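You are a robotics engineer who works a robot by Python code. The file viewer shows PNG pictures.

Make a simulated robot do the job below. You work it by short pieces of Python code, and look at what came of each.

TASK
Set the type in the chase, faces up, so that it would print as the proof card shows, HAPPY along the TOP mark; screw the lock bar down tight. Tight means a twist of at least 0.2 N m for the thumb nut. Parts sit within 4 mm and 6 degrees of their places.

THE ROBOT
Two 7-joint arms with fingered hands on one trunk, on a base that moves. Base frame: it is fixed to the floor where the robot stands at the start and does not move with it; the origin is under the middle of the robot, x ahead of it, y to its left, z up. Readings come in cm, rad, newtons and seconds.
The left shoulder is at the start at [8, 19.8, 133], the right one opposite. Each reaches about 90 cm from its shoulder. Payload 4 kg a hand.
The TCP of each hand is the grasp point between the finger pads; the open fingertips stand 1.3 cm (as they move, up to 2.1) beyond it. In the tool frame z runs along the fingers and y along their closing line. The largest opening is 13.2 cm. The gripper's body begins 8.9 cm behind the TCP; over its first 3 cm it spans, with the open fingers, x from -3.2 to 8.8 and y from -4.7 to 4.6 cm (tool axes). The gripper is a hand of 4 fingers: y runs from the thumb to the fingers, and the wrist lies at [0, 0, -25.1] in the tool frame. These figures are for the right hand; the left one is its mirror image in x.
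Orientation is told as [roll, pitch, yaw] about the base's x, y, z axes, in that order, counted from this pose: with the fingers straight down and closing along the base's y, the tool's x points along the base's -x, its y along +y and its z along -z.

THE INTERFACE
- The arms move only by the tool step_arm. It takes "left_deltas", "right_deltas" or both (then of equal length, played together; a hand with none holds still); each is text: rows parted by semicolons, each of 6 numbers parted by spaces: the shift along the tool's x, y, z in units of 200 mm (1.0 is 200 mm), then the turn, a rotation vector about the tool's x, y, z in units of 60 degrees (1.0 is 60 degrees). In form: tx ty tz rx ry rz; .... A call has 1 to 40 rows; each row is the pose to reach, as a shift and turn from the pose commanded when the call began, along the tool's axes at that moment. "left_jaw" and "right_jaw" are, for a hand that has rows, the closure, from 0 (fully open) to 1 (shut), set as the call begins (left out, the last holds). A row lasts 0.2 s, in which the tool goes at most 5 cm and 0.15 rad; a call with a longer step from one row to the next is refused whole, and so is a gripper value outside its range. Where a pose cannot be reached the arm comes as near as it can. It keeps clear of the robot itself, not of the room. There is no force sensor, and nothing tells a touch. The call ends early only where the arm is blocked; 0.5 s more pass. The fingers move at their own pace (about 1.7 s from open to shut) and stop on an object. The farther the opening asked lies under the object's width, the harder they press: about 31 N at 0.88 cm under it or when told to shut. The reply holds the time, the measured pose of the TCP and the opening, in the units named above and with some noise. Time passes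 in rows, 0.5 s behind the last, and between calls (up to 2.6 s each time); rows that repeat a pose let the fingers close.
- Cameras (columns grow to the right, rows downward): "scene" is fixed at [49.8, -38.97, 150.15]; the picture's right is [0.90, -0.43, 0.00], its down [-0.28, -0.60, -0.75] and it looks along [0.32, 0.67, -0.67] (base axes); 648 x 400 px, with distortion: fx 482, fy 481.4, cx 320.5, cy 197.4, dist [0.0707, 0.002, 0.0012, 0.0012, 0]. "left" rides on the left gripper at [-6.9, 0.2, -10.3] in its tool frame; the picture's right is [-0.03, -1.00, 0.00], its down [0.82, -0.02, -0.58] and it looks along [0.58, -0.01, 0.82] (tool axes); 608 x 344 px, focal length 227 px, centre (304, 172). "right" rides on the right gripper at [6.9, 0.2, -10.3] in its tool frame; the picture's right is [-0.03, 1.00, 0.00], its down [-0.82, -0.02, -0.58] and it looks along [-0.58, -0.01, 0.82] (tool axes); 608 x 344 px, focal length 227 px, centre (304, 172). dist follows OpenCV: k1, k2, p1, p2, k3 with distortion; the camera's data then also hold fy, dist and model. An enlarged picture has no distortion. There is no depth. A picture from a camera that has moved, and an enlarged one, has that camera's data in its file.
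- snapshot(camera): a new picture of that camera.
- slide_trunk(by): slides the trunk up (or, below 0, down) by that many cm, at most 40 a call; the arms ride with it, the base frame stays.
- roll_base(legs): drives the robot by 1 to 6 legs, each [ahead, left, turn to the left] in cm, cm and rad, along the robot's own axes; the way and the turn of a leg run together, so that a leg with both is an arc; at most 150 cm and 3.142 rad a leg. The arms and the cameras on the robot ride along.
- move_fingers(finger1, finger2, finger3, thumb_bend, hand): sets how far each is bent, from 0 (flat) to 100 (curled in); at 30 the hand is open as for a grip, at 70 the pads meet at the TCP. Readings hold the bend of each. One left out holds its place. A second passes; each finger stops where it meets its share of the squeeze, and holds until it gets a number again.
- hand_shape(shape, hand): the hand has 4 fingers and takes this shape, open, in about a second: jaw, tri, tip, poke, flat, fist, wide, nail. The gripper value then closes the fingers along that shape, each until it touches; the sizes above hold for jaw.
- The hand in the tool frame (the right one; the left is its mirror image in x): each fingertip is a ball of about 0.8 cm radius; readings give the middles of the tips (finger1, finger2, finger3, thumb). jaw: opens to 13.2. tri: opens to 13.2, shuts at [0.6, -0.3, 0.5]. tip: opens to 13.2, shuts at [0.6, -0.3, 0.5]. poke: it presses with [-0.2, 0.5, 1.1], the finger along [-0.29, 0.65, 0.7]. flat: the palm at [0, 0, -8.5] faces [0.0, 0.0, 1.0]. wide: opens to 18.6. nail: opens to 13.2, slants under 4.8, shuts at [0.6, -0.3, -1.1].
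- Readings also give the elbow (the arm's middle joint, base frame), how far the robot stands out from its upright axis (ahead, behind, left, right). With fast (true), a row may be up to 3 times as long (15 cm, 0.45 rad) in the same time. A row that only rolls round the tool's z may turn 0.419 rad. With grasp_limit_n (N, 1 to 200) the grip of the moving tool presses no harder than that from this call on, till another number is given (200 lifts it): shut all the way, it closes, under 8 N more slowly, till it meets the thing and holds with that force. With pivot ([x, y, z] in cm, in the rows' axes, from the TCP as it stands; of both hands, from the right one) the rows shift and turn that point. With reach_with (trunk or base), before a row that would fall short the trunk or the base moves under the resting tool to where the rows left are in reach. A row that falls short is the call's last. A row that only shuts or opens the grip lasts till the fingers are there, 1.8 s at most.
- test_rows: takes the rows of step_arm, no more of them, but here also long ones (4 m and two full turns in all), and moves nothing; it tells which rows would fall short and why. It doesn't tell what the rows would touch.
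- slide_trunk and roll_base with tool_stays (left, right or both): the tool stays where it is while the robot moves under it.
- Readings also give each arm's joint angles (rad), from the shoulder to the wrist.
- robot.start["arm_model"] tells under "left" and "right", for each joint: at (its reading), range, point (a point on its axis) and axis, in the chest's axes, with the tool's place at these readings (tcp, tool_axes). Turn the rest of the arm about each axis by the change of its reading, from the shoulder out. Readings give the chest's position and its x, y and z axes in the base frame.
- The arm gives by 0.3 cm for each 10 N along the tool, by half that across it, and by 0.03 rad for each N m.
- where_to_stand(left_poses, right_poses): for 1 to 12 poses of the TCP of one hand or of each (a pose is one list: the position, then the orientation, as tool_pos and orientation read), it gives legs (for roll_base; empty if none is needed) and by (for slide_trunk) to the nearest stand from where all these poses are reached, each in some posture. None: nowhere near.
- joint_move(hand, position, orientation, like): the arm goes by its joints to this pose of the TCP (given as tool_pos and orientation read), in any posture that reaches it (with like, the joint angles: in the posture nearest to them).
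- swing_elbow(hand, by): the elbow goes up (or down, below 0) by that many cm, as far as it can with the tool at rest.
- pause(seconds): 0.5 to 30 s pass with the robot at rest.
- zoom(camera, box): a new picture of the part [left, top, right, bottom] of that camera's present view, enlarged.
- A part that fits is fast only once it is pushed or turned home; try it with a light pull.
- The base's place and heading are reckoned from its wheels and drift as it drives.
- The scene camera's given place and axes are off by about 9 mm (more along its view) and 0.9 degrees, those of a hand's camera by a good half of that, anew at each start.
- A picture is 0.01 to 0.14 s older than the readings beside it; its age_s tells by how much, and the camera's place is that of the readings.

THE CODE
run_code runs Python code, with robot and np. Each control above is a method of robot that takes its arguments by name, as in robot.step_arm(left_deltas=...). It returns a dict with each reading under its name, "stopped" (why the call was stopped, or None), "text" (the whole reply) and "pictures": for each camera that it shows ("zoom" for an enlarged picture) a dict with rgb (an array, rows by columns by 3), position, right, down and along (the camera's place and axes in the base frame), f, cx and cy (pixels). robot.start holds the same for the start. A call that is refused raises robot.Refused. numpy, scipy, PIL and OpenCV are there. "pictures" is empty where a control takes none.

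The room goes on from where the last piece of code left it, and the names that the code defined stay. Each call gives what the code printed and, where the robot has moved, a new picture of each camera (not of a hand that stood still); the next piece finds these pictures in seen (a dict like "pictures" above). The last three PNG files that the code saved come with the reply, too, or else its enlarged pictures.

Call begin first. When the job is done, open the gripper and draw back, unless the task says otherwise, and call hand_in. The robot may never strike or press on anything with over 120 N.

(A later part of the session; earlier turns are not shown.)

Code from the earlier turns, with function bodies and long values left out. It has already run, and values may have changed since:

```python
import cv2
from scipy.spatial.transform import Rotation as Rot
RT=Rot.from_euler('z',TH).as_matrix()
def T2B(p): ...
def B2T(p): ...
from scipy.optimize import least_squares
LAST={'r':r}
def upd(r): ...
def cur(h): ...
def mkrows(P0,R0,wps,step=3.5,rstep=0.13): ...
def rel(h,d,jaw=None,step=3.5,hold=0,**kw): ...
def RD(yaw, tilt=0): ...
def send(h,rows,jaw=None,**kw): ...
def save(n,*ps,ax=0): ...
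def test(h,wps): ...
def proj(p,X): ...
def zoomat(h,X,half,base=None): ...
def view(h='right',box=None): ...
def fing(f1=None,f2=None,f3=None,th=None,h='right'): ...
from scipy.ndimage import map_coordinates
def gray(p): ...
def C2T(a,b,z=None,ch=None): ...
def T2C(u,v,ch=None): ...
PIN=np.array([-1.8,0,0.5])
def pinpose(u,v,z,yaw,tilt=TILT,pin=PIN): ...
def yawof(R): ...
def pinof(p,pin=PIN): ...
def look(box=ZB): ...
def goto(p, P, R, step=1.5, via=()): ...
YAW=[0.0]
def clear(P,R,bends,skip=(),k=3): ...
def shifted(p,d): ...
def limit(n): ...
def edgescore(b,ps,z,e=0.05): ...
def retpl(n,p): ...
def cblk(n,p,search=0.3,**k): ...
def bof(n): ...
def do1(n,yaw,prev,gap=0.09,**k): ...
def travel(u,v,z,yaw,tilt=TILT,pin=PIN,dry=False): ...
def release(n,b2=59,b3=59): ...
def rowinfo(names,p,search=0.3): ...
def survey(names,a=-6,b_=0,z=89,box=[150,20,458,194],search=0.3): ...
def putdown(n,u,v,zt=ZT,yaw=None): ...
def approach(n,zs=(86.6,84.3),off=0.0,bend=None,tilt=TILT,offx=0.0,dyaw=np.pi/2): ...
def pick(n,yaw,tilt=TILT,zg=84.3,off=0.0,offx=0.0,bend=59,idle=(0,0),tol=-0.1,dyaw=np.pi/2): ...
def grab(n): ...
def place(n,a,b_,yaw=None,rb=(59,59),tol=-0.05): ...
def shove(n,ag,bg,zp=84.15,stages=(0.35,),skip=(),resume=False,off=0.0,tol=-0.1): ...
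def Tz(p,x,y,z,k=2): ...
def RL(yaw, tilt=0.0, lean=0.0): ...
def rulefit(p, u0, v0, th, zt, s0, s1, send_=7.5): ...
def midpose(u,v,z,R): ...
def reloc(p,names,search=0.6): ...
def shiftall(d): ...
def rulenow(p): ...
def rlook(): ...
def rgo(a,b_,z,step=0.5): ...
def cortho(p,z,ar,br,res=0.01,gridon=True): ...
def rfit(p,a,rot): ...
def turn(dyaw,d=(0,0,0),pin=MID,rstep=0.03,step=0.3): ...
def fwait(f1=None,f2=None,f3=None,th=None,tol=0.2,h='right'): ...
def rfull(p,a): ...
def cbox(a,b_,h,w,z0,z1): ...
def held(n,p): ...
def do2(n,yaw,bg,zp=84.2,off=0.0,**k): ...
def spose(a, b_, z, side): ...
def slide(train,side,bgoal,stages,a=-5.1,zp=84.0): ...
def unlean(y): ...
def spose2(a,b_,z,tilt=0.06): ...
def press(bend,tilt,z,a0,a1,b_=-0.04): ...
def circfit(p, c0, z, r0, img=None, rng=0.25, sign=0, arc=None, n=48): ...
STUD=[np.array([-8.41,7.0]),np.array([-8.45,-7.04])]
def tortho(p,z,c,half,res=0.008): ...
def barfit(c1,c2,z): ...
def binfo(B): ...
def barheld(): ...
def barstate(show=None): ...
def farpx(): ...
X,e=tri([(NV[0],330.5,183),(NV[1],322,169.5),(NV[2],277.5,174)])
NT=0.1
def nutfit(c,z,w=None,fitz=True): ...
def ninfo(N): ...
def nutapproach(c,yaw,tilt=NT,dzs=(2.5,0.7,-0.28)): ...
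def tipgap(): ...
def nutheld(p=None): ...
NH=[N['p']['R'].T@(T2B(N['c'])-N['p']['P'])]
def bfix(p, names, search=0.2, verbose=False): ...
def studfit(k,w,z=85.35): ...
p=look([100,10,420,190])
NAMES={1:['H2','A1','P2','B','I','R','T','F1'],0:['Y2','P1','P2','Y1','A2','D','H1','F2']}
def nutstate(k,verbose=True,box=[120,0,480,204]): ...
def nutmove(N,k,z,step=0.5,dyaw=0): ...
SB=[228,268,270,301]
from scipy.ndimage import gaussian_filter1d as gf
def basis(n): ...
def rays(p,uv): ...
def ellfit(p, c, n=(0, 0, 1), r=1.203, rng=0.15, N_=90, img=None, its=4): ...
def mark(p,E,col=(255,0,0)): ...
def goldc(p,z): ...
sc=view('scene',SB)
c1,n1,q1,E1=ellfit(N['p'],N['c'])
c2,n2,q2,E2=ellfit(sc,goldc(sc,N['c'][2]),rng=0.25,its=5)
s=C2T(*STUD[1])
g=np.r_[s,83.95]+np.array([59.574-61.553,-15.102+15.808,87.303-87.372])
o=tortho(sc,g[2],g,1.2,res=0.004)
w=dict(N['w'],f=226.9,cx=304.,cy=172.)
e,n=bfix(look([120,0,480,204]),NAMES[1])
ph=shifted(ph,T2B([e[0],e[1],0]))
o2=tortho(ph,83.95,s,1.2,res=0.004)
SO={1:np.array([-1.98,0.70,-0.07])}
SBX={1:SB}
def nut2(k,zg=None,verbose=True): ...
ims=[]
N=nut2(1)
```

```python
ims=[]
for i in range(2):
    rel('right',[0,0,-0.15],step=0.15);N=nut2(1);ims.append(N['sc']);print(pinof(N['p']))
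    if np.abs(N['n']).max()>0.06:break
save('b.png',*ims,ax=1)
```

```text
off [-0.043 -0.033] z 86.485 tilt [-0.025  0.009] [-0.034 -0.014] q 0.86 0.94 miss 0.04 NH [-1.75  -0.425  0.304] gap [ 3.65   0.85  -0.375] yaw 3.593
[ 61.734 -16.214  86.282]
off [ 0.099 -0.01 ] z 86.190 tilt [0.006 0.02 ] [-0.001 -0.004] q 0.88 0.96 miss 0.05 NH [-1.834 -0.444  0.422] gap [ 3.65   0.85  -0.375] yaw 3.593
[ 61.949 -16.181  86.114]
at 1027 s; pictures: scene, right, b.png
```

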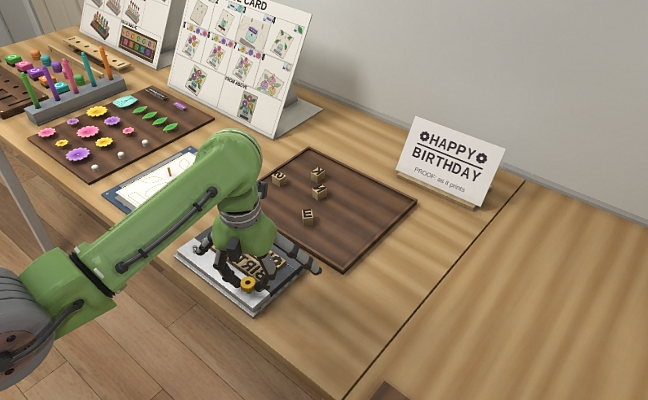

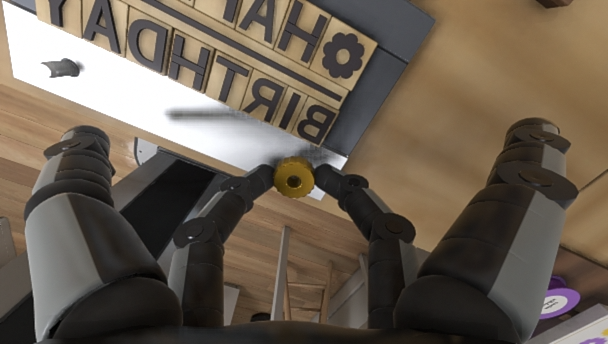

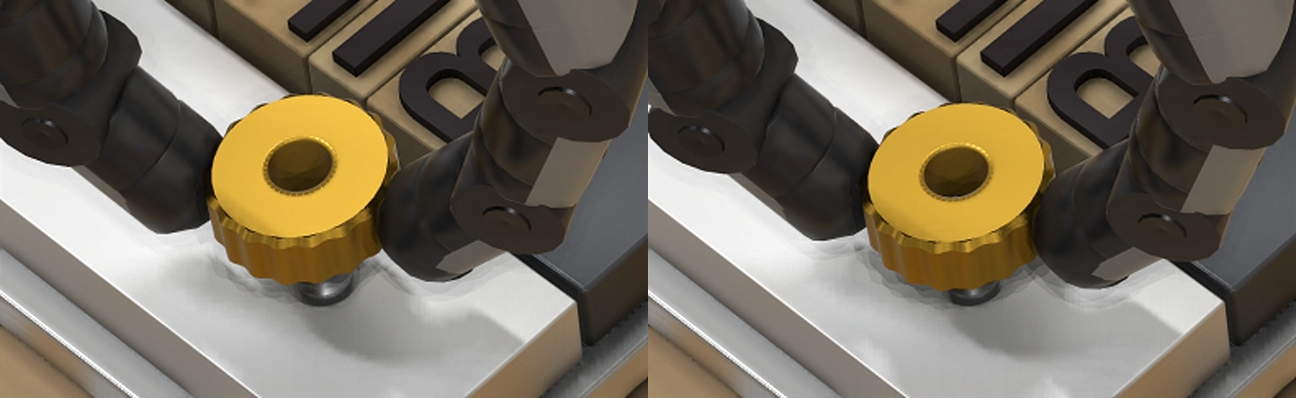

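```python
ims=[]
print(clear(N['p']['P']-[0,0,0.6],N['p']['R'],[0,63,61,0],skip=('studR',),k=4))
for i in range(3):
    z0=N['c'][2]
    s=C2T(*STUD[1]);d=np.clip(s-N['c'][:2],-0.05,0.05)*0.5
    rel('right',T2B([d[0],d[1],-0.15]),step=0.15);N=nut2(1);ims.append(N['sc']);print(pinof(N['p']),LAST['r']['right_fingertips'][1:3])
    if np.abs(N['n']).max()>0.06 or N['c'][2]>z0-0.04:break
save('b.png',*ims[-2:],ax=1)
```

```text
[('bar', 0.73), ('B', 1.0), ('wallR', 1.02), ('floor', 1.93)]
off [0.033 0.006] z 86.089 tilt [0.016 0.005] [ 0.008 -0.012] q 0.91 0.97 miss 0.02 NH [-1.745 -0.353  0.419] gap [ 3.65   0.85  -0.375] yaw 3.593
[ 61.765 -16.12   86.001] [[-1.81, 1.45, 0.76], [-1.74, -2.2, 0.94]]
off [0.031 0.006] z 86.090 tilt [0.017 0.004] [ 0.008 -0.014] q 0.91 0.97 miss 0.02 NH [-1.742 -0.354  0.367] gap [ 3.65   0.85  -0.375] yaw 3.593
[ 61.766 -16.119  85.951] [[-1.81, 1.45, 0.76], [-1.74, -2.2, 0.94]]
at 1028 s; pictures: scene, b.png
```

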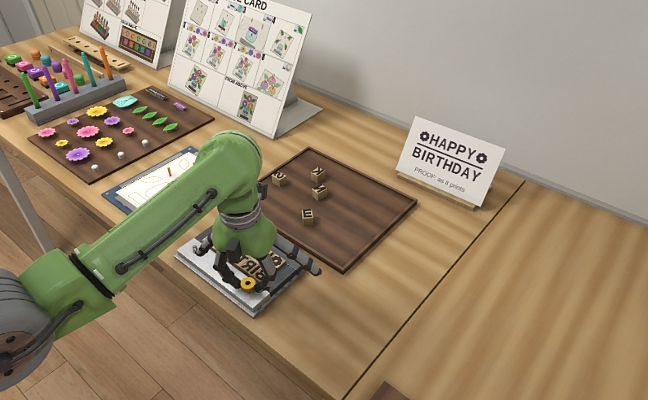

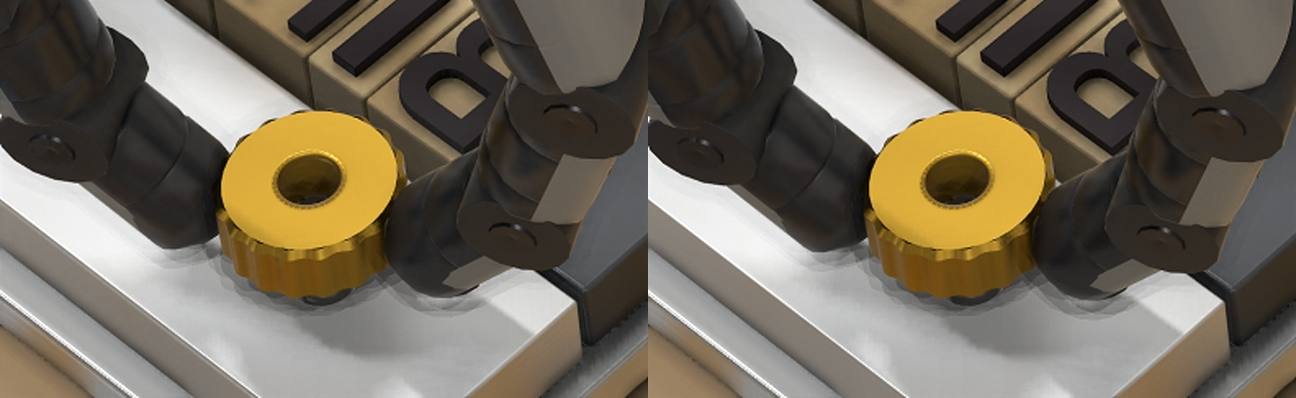

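```python
rel('right',[0,0,-0.22],step=0.22);N=nut2(1);print(pinof(N['p']),LAST['r']['right_fingertips'][1:3])
save('b.png',ims[-1],N['sc'],ax=1)
```

```text
off [-0.003 -0.014] z 86.145 tilt [0.019 0.006] [ 0.009 -0.014] q 0.86 0.97 miss 0.04 NH [-1.664 -0.327  0.174] gap [ 3.64  0.85 -0.38] yaw 3.592
[ 61.664 -16.139  85.806] [[-1.87, 1.44, 0.76], [-1.74, -2.2, 0.94]]
at 1029 s; pictures: scene, b.png
```

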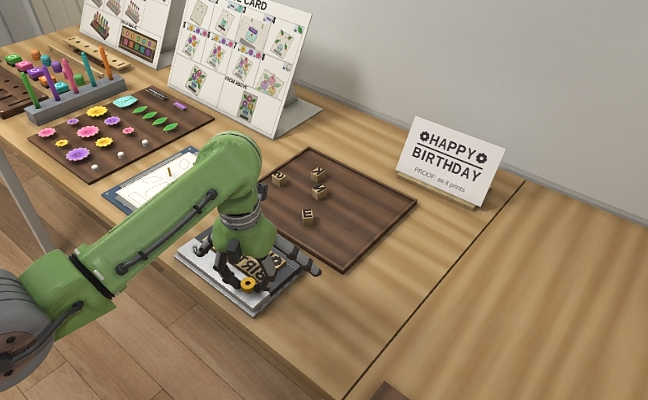

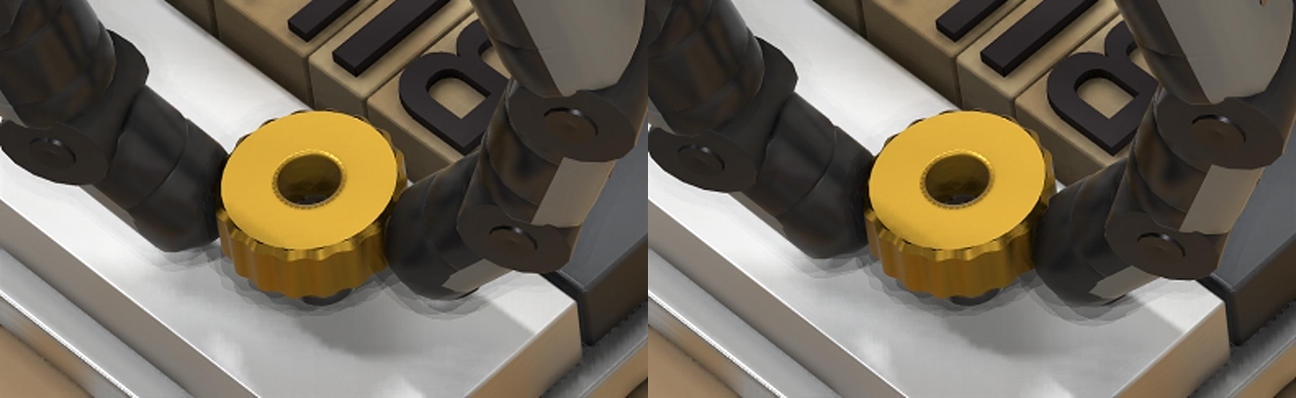

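```python
def about(P,R,c,dyaw,dz=0):
    Rz=Rot.from_euler('z',dyaw).as_matrix();return c+Rz@(P-c)+[0,0,dz],Rz@R
def arc(P0,R0,c,dyaw,dz=0,rs=0.12):
    n=int(np.ceil(abs(dyaw)/rs));return [about(P0,R0,c,dyaw*i/n,dz*i/n) for i in range(1,n+1)]
piv=np.array([-1.72,-0.35,0.2])
P,R=N['p']['P'],N['p']['R']
for dy in (0.2,0,-0.9,-1.0,-1.1):
    print(dy,clear(*about(P,R,P+R@piv,dy,-0.35),[0,65,61,0],skip=('studR','bar','floor'),k=3))
P0,R0=cur('right');w=arc(P0,R0,P0+R0@piv,-0.9);print(test('right',w))
s0=N['sc']
send('right',mkrows(P0,R0,w,1,0.125));YAW[0]-=0.9
N=nut2(1);print(LAST['r']['right_fingertips'][1:3],LAST['r']['right_joint angles'])
save('b.png',s0,N['sc'],ax=1)
```

```text
0.2 [('B', 0.67), ('wallR', 1.03), ('I', 2.31)]
0 [('B', 1.03), ('wallR', 1.24), ('I', 2.44)]
-0.9 [('I', 0.8), ('R', 0.84), ('B', 0.86)]
-1.0 [('I', 0.64), ('B', 0.68), ('R', 0.7)]
-1.1 [('I', 0.49), ('B', 0.51), ('R', 0.59)]
every row is in reach
off [ 0.117 -0.04 ] z 85.924 tilt [-0.004 -0.002] [ 0.169 -0.18 ] q 0.98 0.76 miss 0.01 NH [-1.626 -0.387  0.057] gap [ 3.72  0.88 -0.34] yaw 2.689
[[-1.79, 1.52, 0.82], [-1.74, -2.2, 0.94]] [0.063, -0.798, 1.271, 1.388, 2.327, 2.206, -1.977]
at 1031 s; pictures: scene, right, b.png
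```

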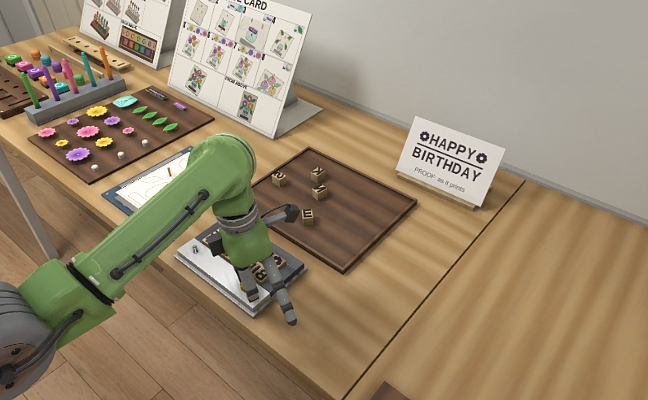

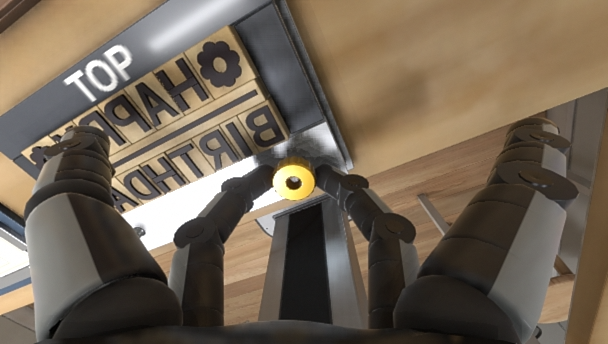

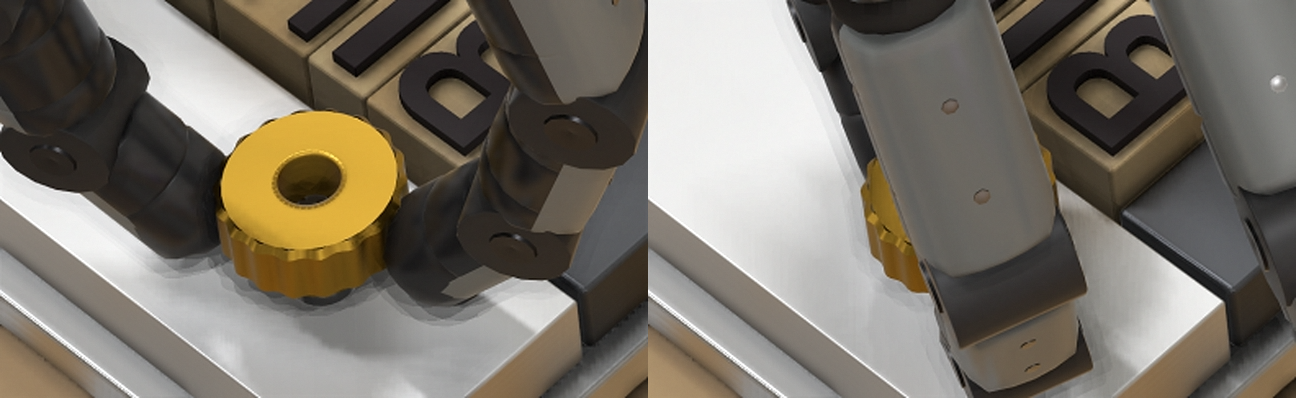

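```python
release(20,59,55)
print(LAST['r']['right_fingertips'])
P0,R0=cur('right');c=P0+R0@np.array([-1.7,-0.35,0.2])
w=arc(P0,R0,c,1.1,0.1,rs=0.14)
print([clear(*x,[0,59,55,0],skip=('studR','bar','floor'),k=2) for x in (w[0],w[-1])])
send('right',mkrows(P0,R0,w,1,0.145));YAW[0]+=1.1
N=nut2(1);print(LAST['r']['right_joint angles'])
save('b.png',s0,N['sc'],ax=1)
```

```text
[[1.83, 10.44, -1.26], [-1.83, 2.55, 0.64], [-1.88, -3.08, 0.62], [1.84, -9.86, -1.07]]
[[('R', 0.59), ('I', 0.66)], [('wallR', 0.77), ('B', 1.02)]]
off [-0.007 -0.078] z 86.176 tilt [-0.005 -0.001] [ 0.006 -0.009] q 0.94 1.00 miss 0.00 NH [-1.678 -0.331  0.081] gap [ 5.66  0.62 -0.28] yaw 3.796
[0.087, -0.878, 1.44, 1.203, 2.503, 2.084, -3.018]
at 1035 s; pictures: scene, right, b.png
```

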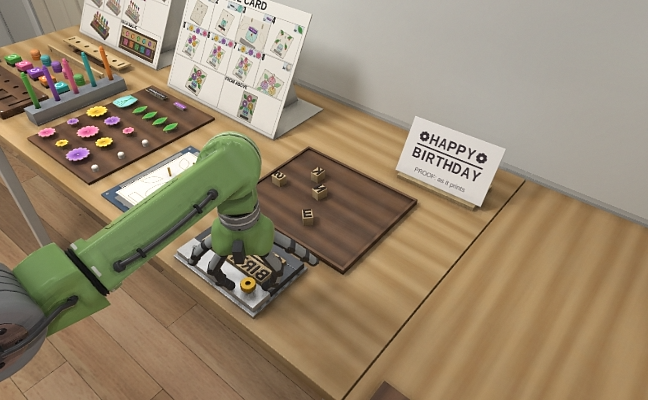

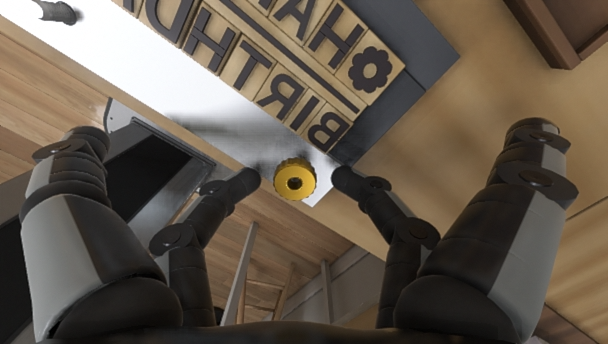

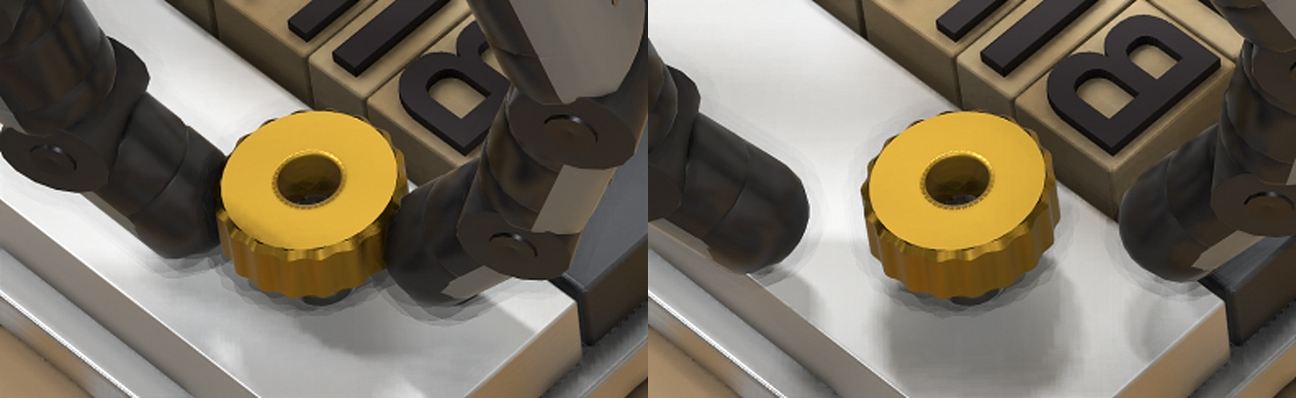

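```python
AX={}
def scn(k):
    sc=view('scene',SBX[k]);return dict(sc,position=sc['position']-T2B(SO[k]))
def nutz(k,zg,sc=None):
    sc=sc or scn(k);s=C2T(*STUD[k]);c,n,q,E=ellfit(sc,np.r_[s,zg],rng=0.2,its=5)
    o=B2T(sc['position']);d=c-o;h=d[:2]/np.linalg.norm(d[:2]);t=((s-o[:2])@h)/(d[:2]@h);X=o+d*t
    lat=float(h[0]*(X[1]-s[1])-h[1]*(X[0]-s[0]))
    return dict(z=X[2],lat=lat,n=n,q=q,sc=sc,c=X)
print([ (round(x['z'],3),round(x['lat'],3),x['q']) for x in (nutz(1,86.1,s0),nutz(1,86.1,N['sc']))])
def nuttool(k,z):
    # nut top centre in the tool frame from the hand camera; range from the known radius
    w=dict(look(),f=226.9,cx=304.,cy=172.);s=C2T(*STUD[k])
    N=nutfit(np.r_[s,z],z,w,fitz=True);c,n,q,E=ellfit(N['p'],N['c'])
    o=B2T(N['p']['position']);d=c-o;cz=o+d*(z-o[2])/d[2]
    cm=0.5*(c+cz)
    return cm,c,cz,q,N['p']
def yawlim(k,z,sg,bend=60,margin=0.25):
    s=C2T(*STUD[k]);y=0.3
    while y<0.62:
        P,R=pinpose(s[0],s[1],z,np.pi+sg*(y+0.02),NT)
        if min(clear(P,R,[0,b,b,0],skip=('studR','studL','bar','floor'),k=1)[0][1] for b in (bend,63))<margin:break
        y+=0.02
    return np.pi+sg*y
for z in (85.85,85.5,85.25):print(z,yawlim(1,z,1)-np.pi,yawlim(1,z,-1)-np.pi,yawlim(0,z,1)-np.pi,yawlim(0,z,-1)-np.pi)
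ZN={1:nutz(1,86.1,N['sc'])['z']}
print(nuttool(1,ZN[1])[:4])
```

```text
[(np.float64(86.11), -0.039, 0.9555555555555556), (np.float64(86.093), -0.041, 1.0)]
85.85 0.6200000000000001 -0.6200000000000001 0.6200000000000001 -0.6200000000000001
85.5 0.6200000000000001 -0.5800000000000001 0.52 -0.6200000000000001
85.25 0.6200000000000001 -0.52 0.45999999999999996 -0.6200000000000001
(array([ 61.582, -15.884,  86.124]), array([ 61.599, -15.873,  86.154]), array([ 61.565, -15.894,  86.093]), 0.9333333333333333)
at 1035 s; pictures: 1949_zoom.png, 1950_zoom.png
```

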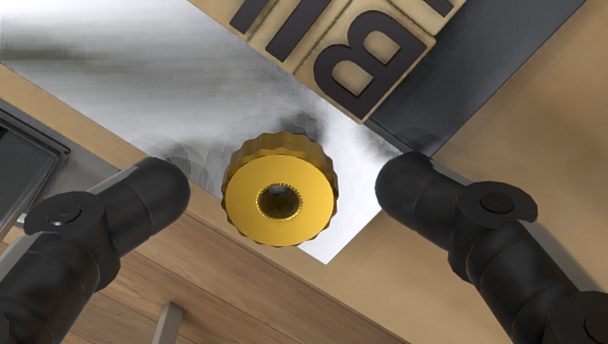

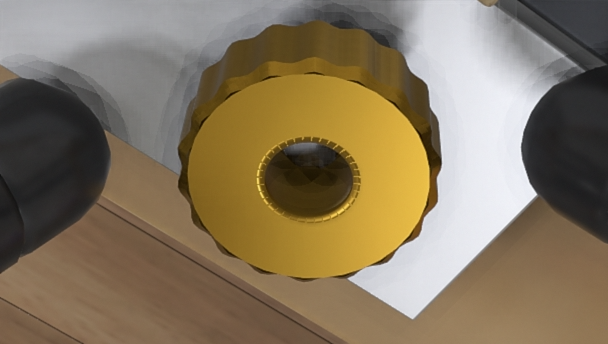

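```python
AX[1]=np.array([61.582,-15.884]);LOG=[]
def tostart(k,yaw,zp):
    P0,R0=cur('right');y0=yawof(R0);y0=y0+2*np.pi*np.round((np.pi-y0)/(2*np.pi));a=B2T(P0+R0@PIN);b=np.r_[AX[k],zp]
    n=max(1,int(np.ceil(abs(yaw-y0)/0.14)))
    w=[pinpose(*(a+(b-a)*min(1,2*s)),y0+(yaw-y0)*s,NT) for s in np.arange(1,n+1)/n]
    r=send('right',mkrows(P0,R0,w,1,0.149));YAW[0]=yaw
    if r['stopped']:raise RuntimeError('stopped')
def prep(k,ys=None,zoff=0.25,zmin=85.27):
    zp=max(ZN[k]-zoff,zmin);ys=ys or min(yawlim(k,zp,1),3.75);ye=yawlim(k,zp,-1)
    tostart(k,ys,zp);Z=nutz(k,ZN[k])
    if Z['q']>0.75:ZN[k]=Z['z']
    for it in range(3):
        cm,c,cz,q,p=nuttool(k,ZN[k]);pin=pinof(p);e=RD(yawof(p['R'])).T@T2B(np.r_[cm[:2]-pin[:2],0])
        if q<0.6:raise RuntimeError('nut fit %.2f'%q)
        AX[k]=0.6*AX[k]+0.4*cm[:2]
        if abs(e[0])<0.14 and abs(e[1])<0.2 or it==2:break
        goto(p,p['P']+T2B(np.r_[cm[:2]-pin[:2],0]),p['R'],step=0.3)
    return dict(Z=Z,p=p,piv=p['R'].T@(T2B(cm)-p['P']),ys=ys,ye=ye,e=e,zp=pin[2],zc=c[2])
def pinch(n):
    limit(n)
    for it in range(3):
        fing(None,70,70,None)
        for j in range(2):
            if tipgap()[0]<3.98:return
            upd(robot.pause(seconds=0.5))
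        if tipgap()[0]<3.98:return
        if it==1:rel('right',[0,0,0.15],step=0.15)
    raise RuntimeError('no pinch %s'%LAST['r']['right_fingertips'])
def stroke(k,n=15,dy=None):
    S=prep(k);pinch(n);g=tipgap();f0=np.array(LAST['r']['right_fingertips'])[1:3]
    piv=S['piv'].copy();piv[1]=0.5*(piv[1]+g[2]);P0,R0=cur('right');dy=dy or S['ye']-S['ys']
    r=send('right',mkrows(P0,R0,arc(P0,R0,P0+R0@piv,dy,0.02*dy,rs=0.14),1,0.149));YAW[0]+=dy
    f1=np.array(LAST['r']['right_fingertips'])[1:3];g1=tipgap()
    print('z %.3f lat %.3f q %.2f | zp %.2f zc %.2f e %.2f %.2f | gap %.2f %.2f mid %.2f %.2f | dx %.2f %.2f | dy %.2f'%(S['Z']['z'],S['Z']['lat'],S['Z']['q'],S['zp'],S['zc'],S['e'][0],S['e'][1],g[0],g1[0],g[2],g1[2],*(f1-f0)[:,0],dy))
    LOG.append((k,S['Z']['z'],dy));release(n,60,60)
    if r['stopped']:raise RuntimeError('stopped')
    return S
import time;t0=time.time()
fwait(None,59,59,None,tol=0.3) if False else None
rel('right',T2B(np.r_[AX[1]-B2T(cur('right')[0]+cur('right')[1]@PIN)[:2],0.1]),step=0.2);release(0,60,60)
for i in range(3):S=stroke(1)
S=prep(1);print(S['Z']['z'],time.time()-t0)
save('b.png',S['Z']['sc'])
```

```text
z 86.093 lat -0.040 q 1.00 | zp 85.89 zc 86.05 e 0.09 0.08 | gap 3.68 3.68 mid 0.02 0.02 | dx 0.00 0.00 | dy -1.23
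z 86.073 lat -0.040 q 0.98 | zp 85.80 zc 85.97 e -0.02 0.04 | gap 3.76 3.76 mid 0.02 0.04 | dx -0.16 -0.05 | dy -1.23
z 86.057 lat -0.040 q 0.99 | zp 85.97 zc 85.99 e 0.01 -0.02 | gap 3.79 3.53 mid -0.03 0.06 | dx 0.03 0.01 | dy -1.23
86.04132744867042 53.49435043334961
at 1061 s; pictures: scene, b.png
```

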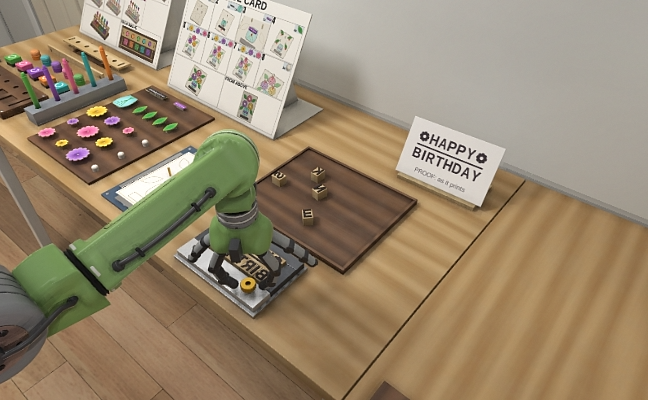

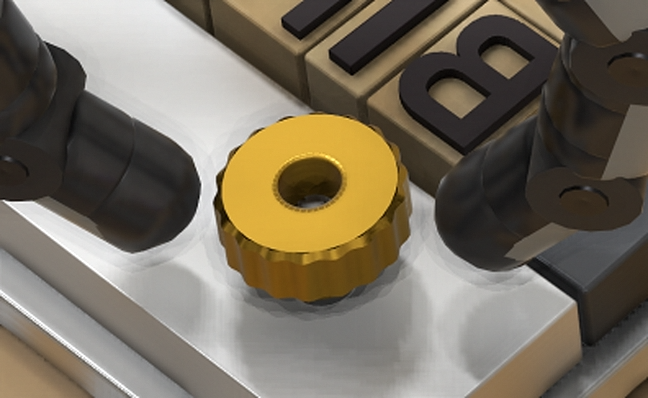

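```python
t0=time.time()
def run(k,n,zstop=85.42,force=15):
    for i in range(n):
        S=stroke(k,force)
        if abs(S['Z']['lat']-LAT[k])>0.06:print('lateral shift');break
        if ZN[k]<zstop:break
        if len(LOG)>2 and LOG[-3][0]==k and LOG[-3][1]-LOG[-1][1]<0.008:print('no progress');break
    S=prep(k);print('now %.3f'%S['Z']['z']);save('b.png',S['Z']['sc']);return S
LAT={1:-0.04}
S=run(1,6);print(time.time()-t0)
```

```text
z 86.041 lat -0.040 q 0.99 | zp 85.85 zc 86.01 e -0.02 -0.01 | gap 3.85 3.85 mid 0.01 0.01 | dx 0.00 0.00 | dy -1.23
z 86.016 lat -0.040 q 0.99 | zp 85.88 zc 85.89 e 0.02 -0.05 | gap 3.53 3.61 mid -0.15 -0.04 | dx 0.06 0.14 | dy -1.23
z 85.993 lat -0.040 q 0.97 | zp 85.82 zc 85.90 e -0.01 -0.04 | gap 3.80 3.57 mid -0.12 -0.09 | dx -0.05 -0.09 | dy -1.23
z 85.979 lat -0.039 q 0.97 | zp 85.84 zc 85.91 e 0.02 0.11 | gap 3.67 3.62 mid 0.07 0.10 | dx 0.00 0.04 | dy -1.23
z 85.962 lat -0.039 q 1.00 | zp 85.73 zc 86.01 e 0.03 -0.04 | gap 3.92 3.58 mid -0.08 -0.06 | dx -0.04 0.01 | dy -1.23
z 85.947 lat -0.039 q 0.98 | zp 85.77 zc 85.95 e -0.00 -0.02 | gap 3.83 3.75 mid -0.08 -0.04 | dx 0.00 0.03 | dy -1.23
now 85.930
96.06190323829651
at 1109 s; pictures: scene, b.png
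```

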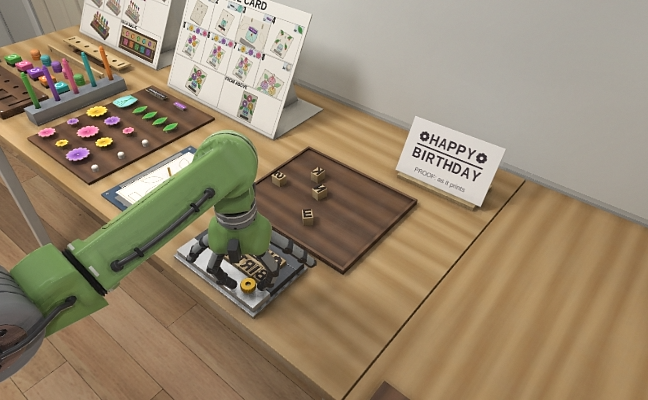

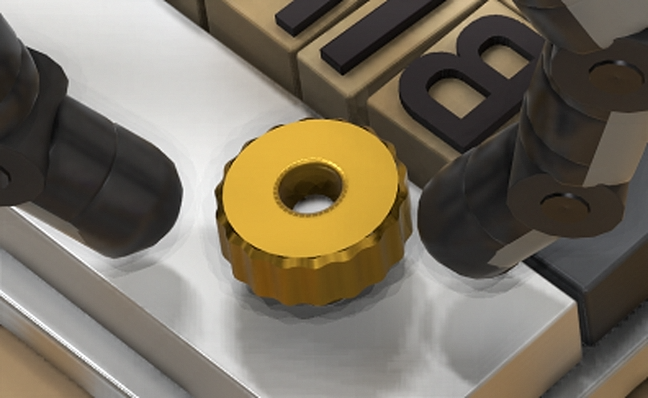

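```python
def pinch(n):
    limit(n)
    for it in range(3):
        fing(None,70,70,None)
        for j in range(3):
            upd(robot.pause(seconds=0.7))
            if tipgap()[0]<3.92:return
        if it==1:rel('right',[0,0,0.15],step=0.15)
    raise RuntimeError('no pinch %s'%LAST['r']['right_fingertips'])
t0=time.time();S=run(1,8,force=20);print(time.time()-t0)
```

```text
z 85.930 lat -0.040 q 0.98 | zp 85.67 zc 85.81 e 0.03 0.07 | gap 3.88 3.74 mid 0.05 0.12 | dx 0.00 -0.04 | dy -1.23
z 85.912 lat -0.039 q 0.97 | zp 85.65 zc 85.78 e 0.05 0.07 | gap 3.80 3.70 mid -0.02 -0.07 | dx 0.00 0.00 | dy -1.23
z 85.887 lat -0.040 q 0.99 | zp 85.54 zc 85.78 e 0.07 0.02 | gap 3.72 3.48 mid -0.06 -0.03 | dx 0.04 0.04 | dy -1.23
z 85.864 lat -0.040 q 0.99 | zp 85.79 zc 85.78 e 0.12 0.02 | gap 3.76 3.84 mid 0.03 0.07 | dx -0.06 0.00 | dy -1.23
z 85.839 lat -0.040 q 1.00 | zp 85.80 zc 85.81 e 0.05 0.20 | gap 3.60 3.49 mid 0.15 0.14 | dx 0.06 0.01 | dy -1.23
z 85.818 lat -0.040 q 0.99 | zp 85.65 zc 85.69 e -0.05 -0.08 | gap 3.75 3.60 mid -0.17 -0.09 | dx 0.00 -0.06 | dy -1.23
z 85.793 lat -0.040 q 0.98 | zp 85.56 zc 85.79 e 0.07 0.04 | gap 3.59 3.59 mid 0.12 0.12 | dx 0.00 0.00 | dy -1.23
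z 85.769 lat -0.039 q 0.98 | zp 85.42 zc 85.63 e 0.02 0.02 | gap 3.75 3.82 mid 0.03 0.00 | dx 0.00 0.04 | dy -1.21
now 85.746
134.60167360305786
at 1181 s; pictures: scene, b.png
```

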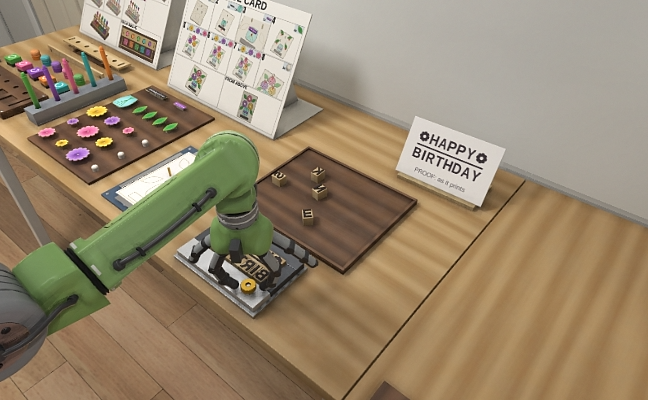

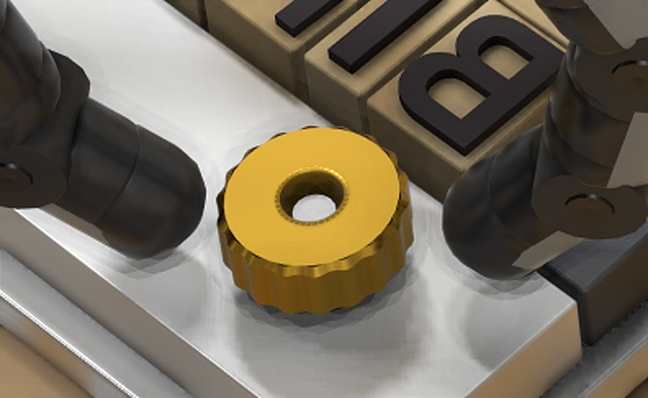

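```python
t0=time.time();S=run(1,8,force=20);print(time.time()-t0)
```

```text
z 85.745 lat -0.039 q 0.98 | zp 85.58 zc 85.76 e -0.06 0.08 | gap 3.45 3.44 mid 0.10 0.09 | dx 0.00 0.00 | dy -1.19
z 85.722 lat -0.039 q 1.00 | zp 85.43 zc 85.59 e 0.07 0.02 | gap 3.80 3.60 mid 0.02 0.12 | dx 0.00 0.04 | dy -1.19
z 85.706 lat -0.039 q 0.96 | zp 85.68 zc 85.75 e -0.10 0.08 | gap 3.81 3.71 mid 0.05 0.01 | dx 0.00 0.00 | dy -1.19
z 85.690 lat -0.039 q 0.97 | zp 85.39 zc 85.52 e 0.01 0.16 | gap 3.80 3.76 mid 0.13 0.15 | dx 0.00 -0.04 | dy -1.19
z 85.672 lat -0.039 q 1.00 | zp 85.22 zc 85.59 e 0.08 0.11 | gap 3.76 3.68 mid 0.04 0.22 | dx 0.04 0.08 | dy -1.17
z 85.648 lat -0.039 q 0.99 | zp 85.64 zc 85.57 e 0.09 -0.03 | gap 3.64 3.64 mid 0.03 0.03 | dx 0.00 0.00 | dy -1.17
z 85.627 lat -0.038 q 0.97 | zp 85.51 zc 85.61 e 0.06 0.01 | gap 3.70 3.58 mid -0.03 -0.02 | dx 0.00 -0.01 | dy -1.17
z 85.609 lat -0.039 q 0.99 | zp 85.38 zc 85.63 e -0.02 -0.01 | gap 3.79 3.54 mid -0.07 0.06 | dx 0.05 0.04 | dy -1.17
now 85.603
149.8114893436432
at 1252 s; pictures: scene, b.png
```

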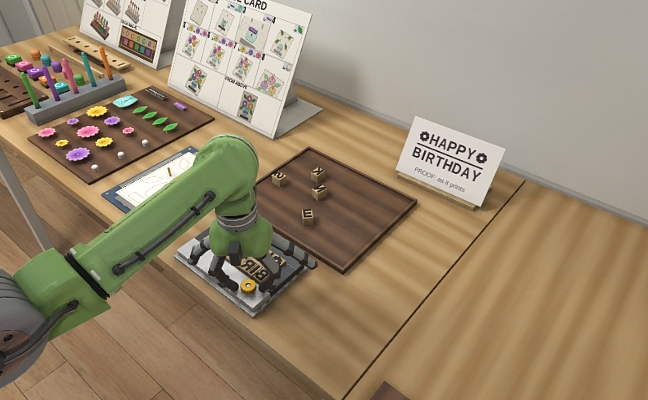

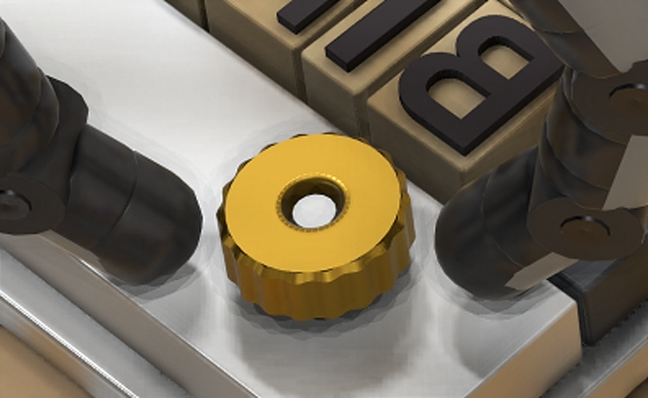

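```python
NB=[243,152,345,210]
def istroke(k,n=20,dy=None,ys=None,rs=0.14):
    S=prep(k,ys);a=view('right',NB);pinch(n);g=tipgap();f0=np.array(LAST['r']['right_fingertips'])[1:3];b=view('right',NB)
    piv=S['piv'].copy();piv[1]=0.5*(piv[1]+g[2]);P0,R0=cur('right');dy=dy or S['ye']-S['ys']
    r=send('right',mkrows(P0,R0,arc(P0,R0,P0+R0@piv,dy,0.02*dy,rs=rs),1,0.149));YAW[0]+=dy
    f1=np.array(LAST['r']['right_fingertips'])[1:3];c=view('right',NB);y1=yawof(c['R'])
    release(n,59,59);d=view('right',NB)
    print('z %.3f zp %.2f e'%(S['Z']['z'],S['zp']),S['e'],'tips',f0.ravel(),f1.ravel(),'yaw',yawof(a['R']),yawof(b['R']),y1,yawof(d['R']),dy)
    save('a.png',np.concatenate([a['rgb'],b['rgb']],1),np.concatenate([c['rgb'],d['rgb']],1))
    return a,b,c,d
I=istroke(1);S=prep(1);print(S['Z']['z']);save('b.png',S['Z']['sc'])
```

```text
z 85.604 zp 85.45 e [0.026 0.04  0.   ] tips [-1.74  1.92  0.8  -1.89 -1.77  0.79] [-1.82  1.95  0.92 -1.89 -1.77  0.79] yaw 3.7489769599880898 3.7464094297702317 2.599681001390911 2.598484265279011 -1.148407346410207
85.59554324316579
at 1261 s; pictures: scene, a.png, b.png
```

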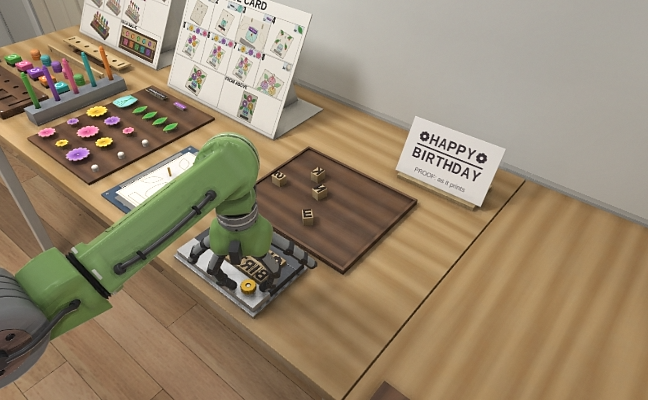

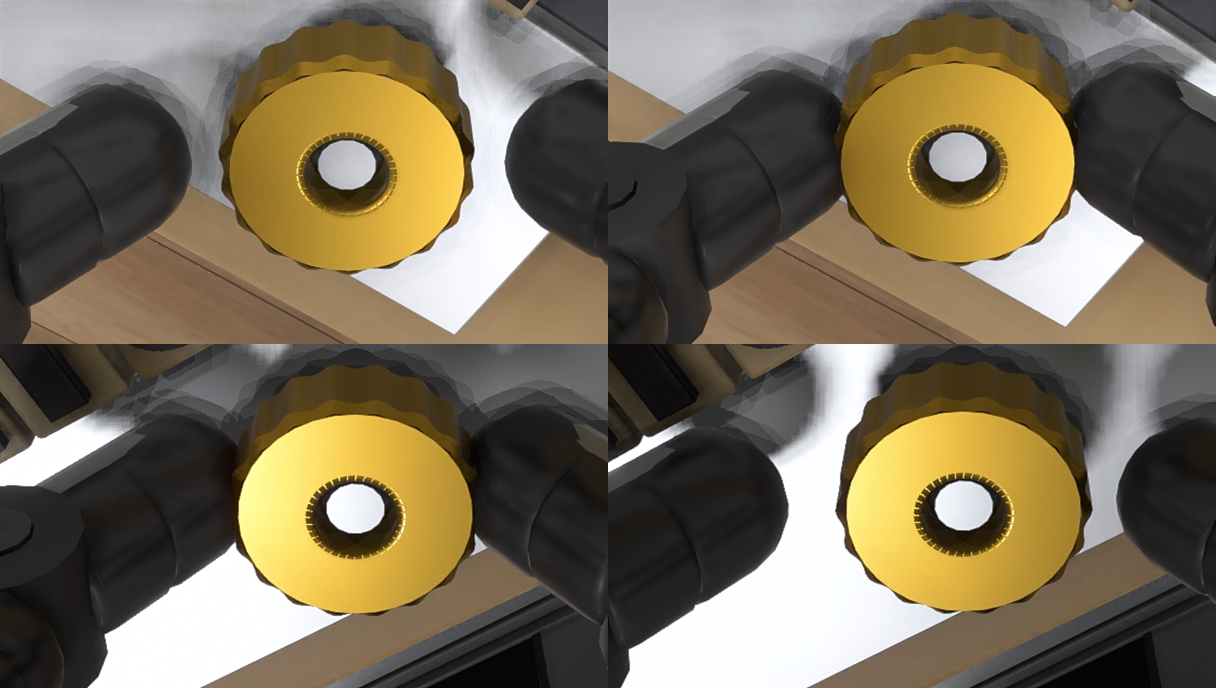

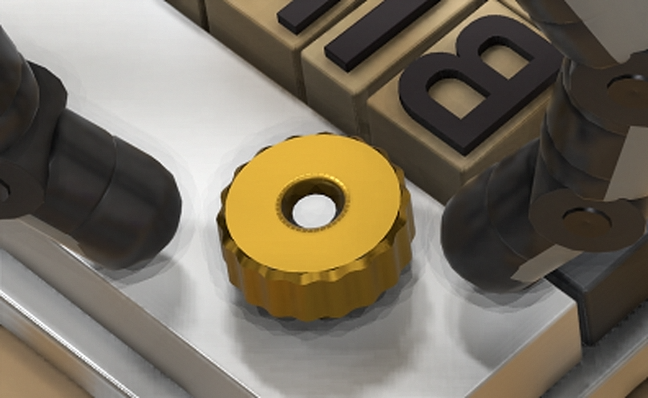

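```python
PB=[76]
def pinch(n):
    limit(n)
    for it in range(3):
        fing(None,PB[0],PB[0],None)
        for j in range(3):
            upd(robot.pause(seconds=0.7))
            if tipgap()[0]<3.92:return
        if it==1:rel('right',[0,0,0.15],step=0.15)
    raise RuntimeError('no pinch %s'%LAST['r']['right_fingertips'])
I=istroke(1,200);S=prep(1);print(S['Z']['z'],S['Z']['lat']);save('b.png',S['Z']['sc'])
```

```text
z 85.595 zp 85.44 e [ 0.063 -0.01   0.   ] tips [-1.76  1.73  0.41 -1.85 -1.95  0.46] [-1.8   1.53  0.46 -1.85 -1.95  0.46] yaw 3.745705671767854 3.744242335806568 2.594779663845645 2.595431605450152 -1.148407346410207
85.59021992988376 -0.03867928167516058
at 1270 s; pictures: scene, a.png, b.png
```

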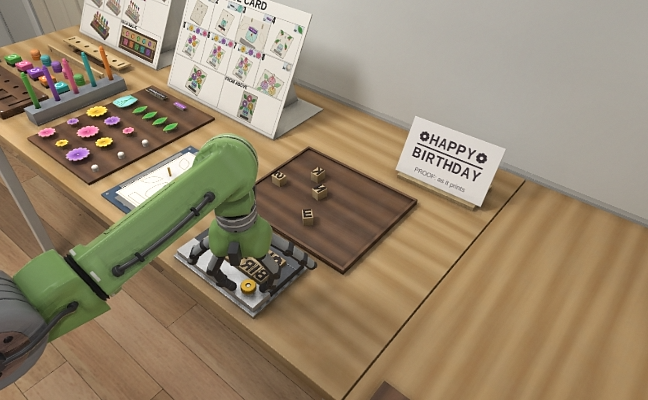

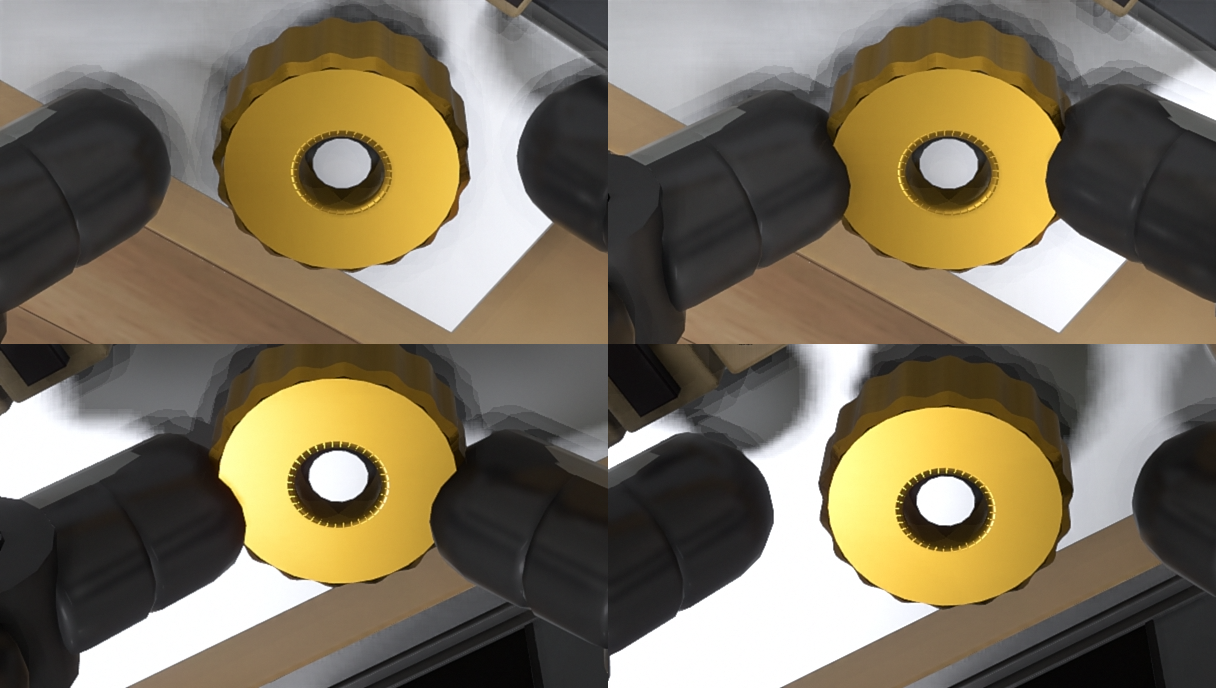

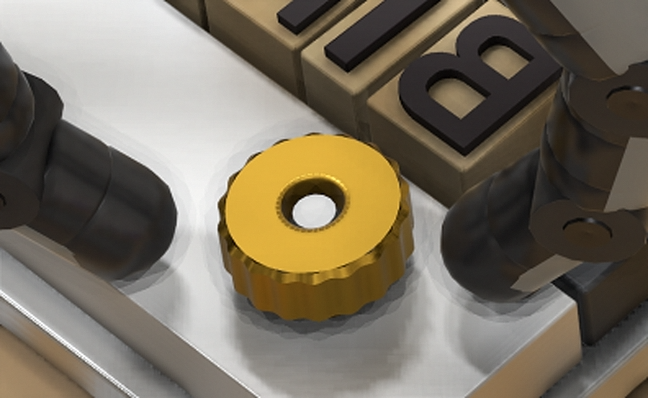

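```python
rel('right',[0,0,4],step=1.5)
s=C2T(*STUD[1])
print(travel(s[0],s[1]-17,89,np.pi/2,-0.3,dry=True))
travel(s[0],s[1]-17,89,np.pi/2,-0.3)
w=view('right');X=T2B(np.r_[s,84.6]);print(proj(w,X),B2T(w['position']))
p=zoomat('right',X,40,base=w);save('a.png',p)
```

```text
right hand would fall short: row 3 (row 3: the arm would meet the robot's body; short by 1.2 cm and 0.14 rad; another posture of the arm reaches the last pose; with reach_with the robot looks for a place from which the rows are in reach)
right fingertips at the last pose, as now bent (base frame): [[62.2, -11.3, 89.6], [67.5, -4.3, 89.0], [72.2, -2.1, 89.0], [80.4, -2.5, 89.4]]
Traceback (most recent call last):
  File "code140", line 4, in <module>
    travel(s[0],s[1]-17,89,np.pi/2,-0.3)
    ~~~~~~^^^^^^^^^^^^^^^^^^^^^^^^^^^^^^
  File "code50", line 11, in travel
    YAW[0]=yawof(rr);raise RuntimeError('travel fell short %.2f %.3f'%(e,er))
                     ^^^^^^^^^^^^^^^^^^^^^^^^^^^^^^^^^^^^^^^^^^^^^^^^^^^^^^^^
RuntimeError: travel fell short 17.32 1.931
at 1272 s; pictures: scene, right
```

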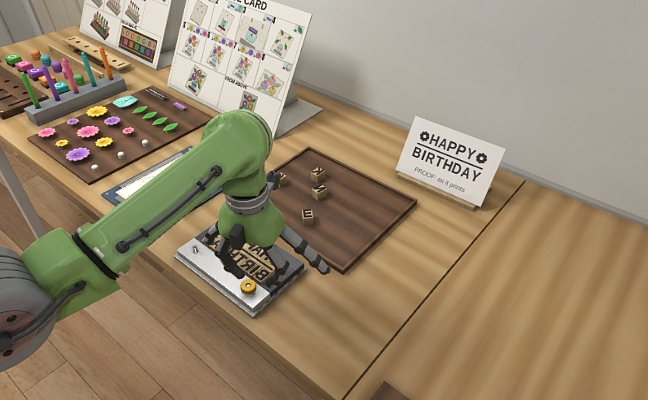

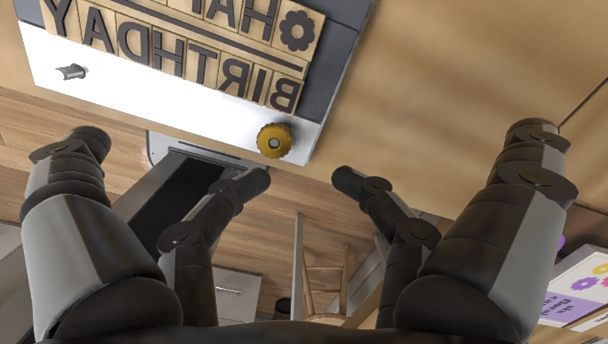

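```python
print(LAST['r']['text'])
def path(*pts,pin=PIN):
    P0,R0=cur('right');a=np.r_[B2T(P0+R0@pin),YAW[0],np.arcsin(R0[2,0])];w=[]
    t0=-np.arcsin(np.clip(R0[2,0],-1,1));a[4]=np.arcsin(np.clip(R0[2,0],-1,1))
    for b in pts:
        b=np.array(b,float);n=int(max(1,np.ceil(abs(b[3]-a[3])/0.28),np.ceil(np.linalg.norm(b[:3]-a[:3])/7),np.ceil(abs(b[4]-a[4])/0.2)))
        w+=[pinpose(*(a+(b-a)*s),pin) for s in np.arange(1,n+1)/n];a=b
    return w
print(YAW[0],B2T(cur('right')[0]))
for pts in ([[66,-18,90,3.0,0.1],[66,-25,90,np.pi/2,0.1],[62,-33,89,np.pi/2,-0.3]],[[68,-18,90,3.0,0.1],[72,-30,90,2.1,0.1],[70,-31,89,2.1,-0.3]]):
    print(test('right',path(*pts)))
```

```text
t: 1272.2
left_tool_pos: [-3.53, 67.96, 94.91]
left_orientation: [0.002, -0.003, 0.442]
left_width: 2.69
left_shape: jaw
left_bend: [62.0, 62.0, 62.0, 62.0]
left_fingertips: [[-1.78, 2.06, 0.53], [1.78, 2.11, 0.5], [1.82, -2.12, 0.51], [-1.83, -2.15, 0.52]]
left_joint angles: [1.744, -0.468, 1.379, 1.025, 0.993, -2.508, 0.827]
left_elbow: [13.52, 43.49, 112.29]
right_tool_pos: [64.76, 11.27, 89.82]
right_orientation: [0.0, 0.053, -2.362]
right_width: 18.72
right_shape: fingers
right_bend: [0.0, 59.0, 59.0, 14.0]
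right_fingertips: [[1.83, 10.44, -1.26], [-1.84, 2.53, 0.47], [-1.8, -2.57, 0.51], [1.75, -9.82, -1.08]]
right_joint angles: [0.124, -0.733, 1.264, 1.318, 2.349, 2.264, -2.852]
right_elbow: [35.01, 0.94, 109.87]
right hand out of reach, approached as far as the arm can: row 3 (row 3: the arm would meet the robot's body; short by 1.3 cm and 0.14 rad)
right joints allow a turn about the tool's z of: [6.283, -0.175]
trunk travel left (down, up): [-76.0, 8.0]
robot x, y, heading: [18.66, 15.52, 0.434]
stands out: [48.4, 27.5, 63.1, 33.5]
chest position: [18.92, 15.63, 135.08]
chest axes: [[0.9077, 0.4197, -0.0003], [-0.4197, 0.9077, -0.0008], [-0.0001, 0.0008, 1.0]]
3.4801853071795863 [ 63.375 -17.451  89.82 ]
every row is in reach
every row is in reach
at 1272 s; pictures: scene
```

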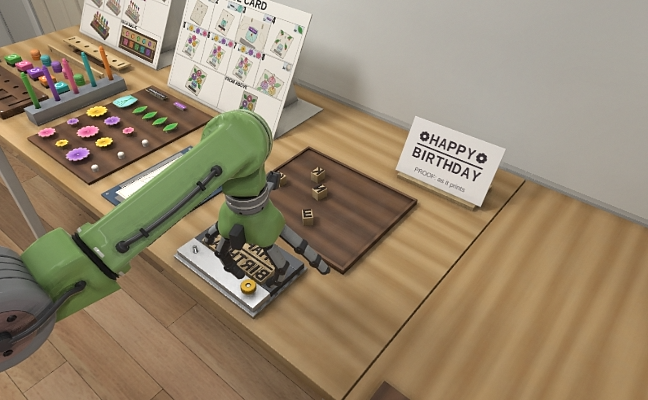

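```python
for b in [[66,-18,90,3.0,0.1],[66,-25,90,np.pi/2,0.1],[62,-33,89,np.pi/2,-0.3]]:travel(*b)
w=view('right');X=T2B(np.r_[s,84.6]);print(proj(w,X),B2T(w['position']))
p=zoomat('right',X,40,base=w);save('a.png',p)
```

```text
[[307.47  228.597]] [ 61.192 -44.231  96.739]
at 1278 s; pictures: scene, right, a.png
```

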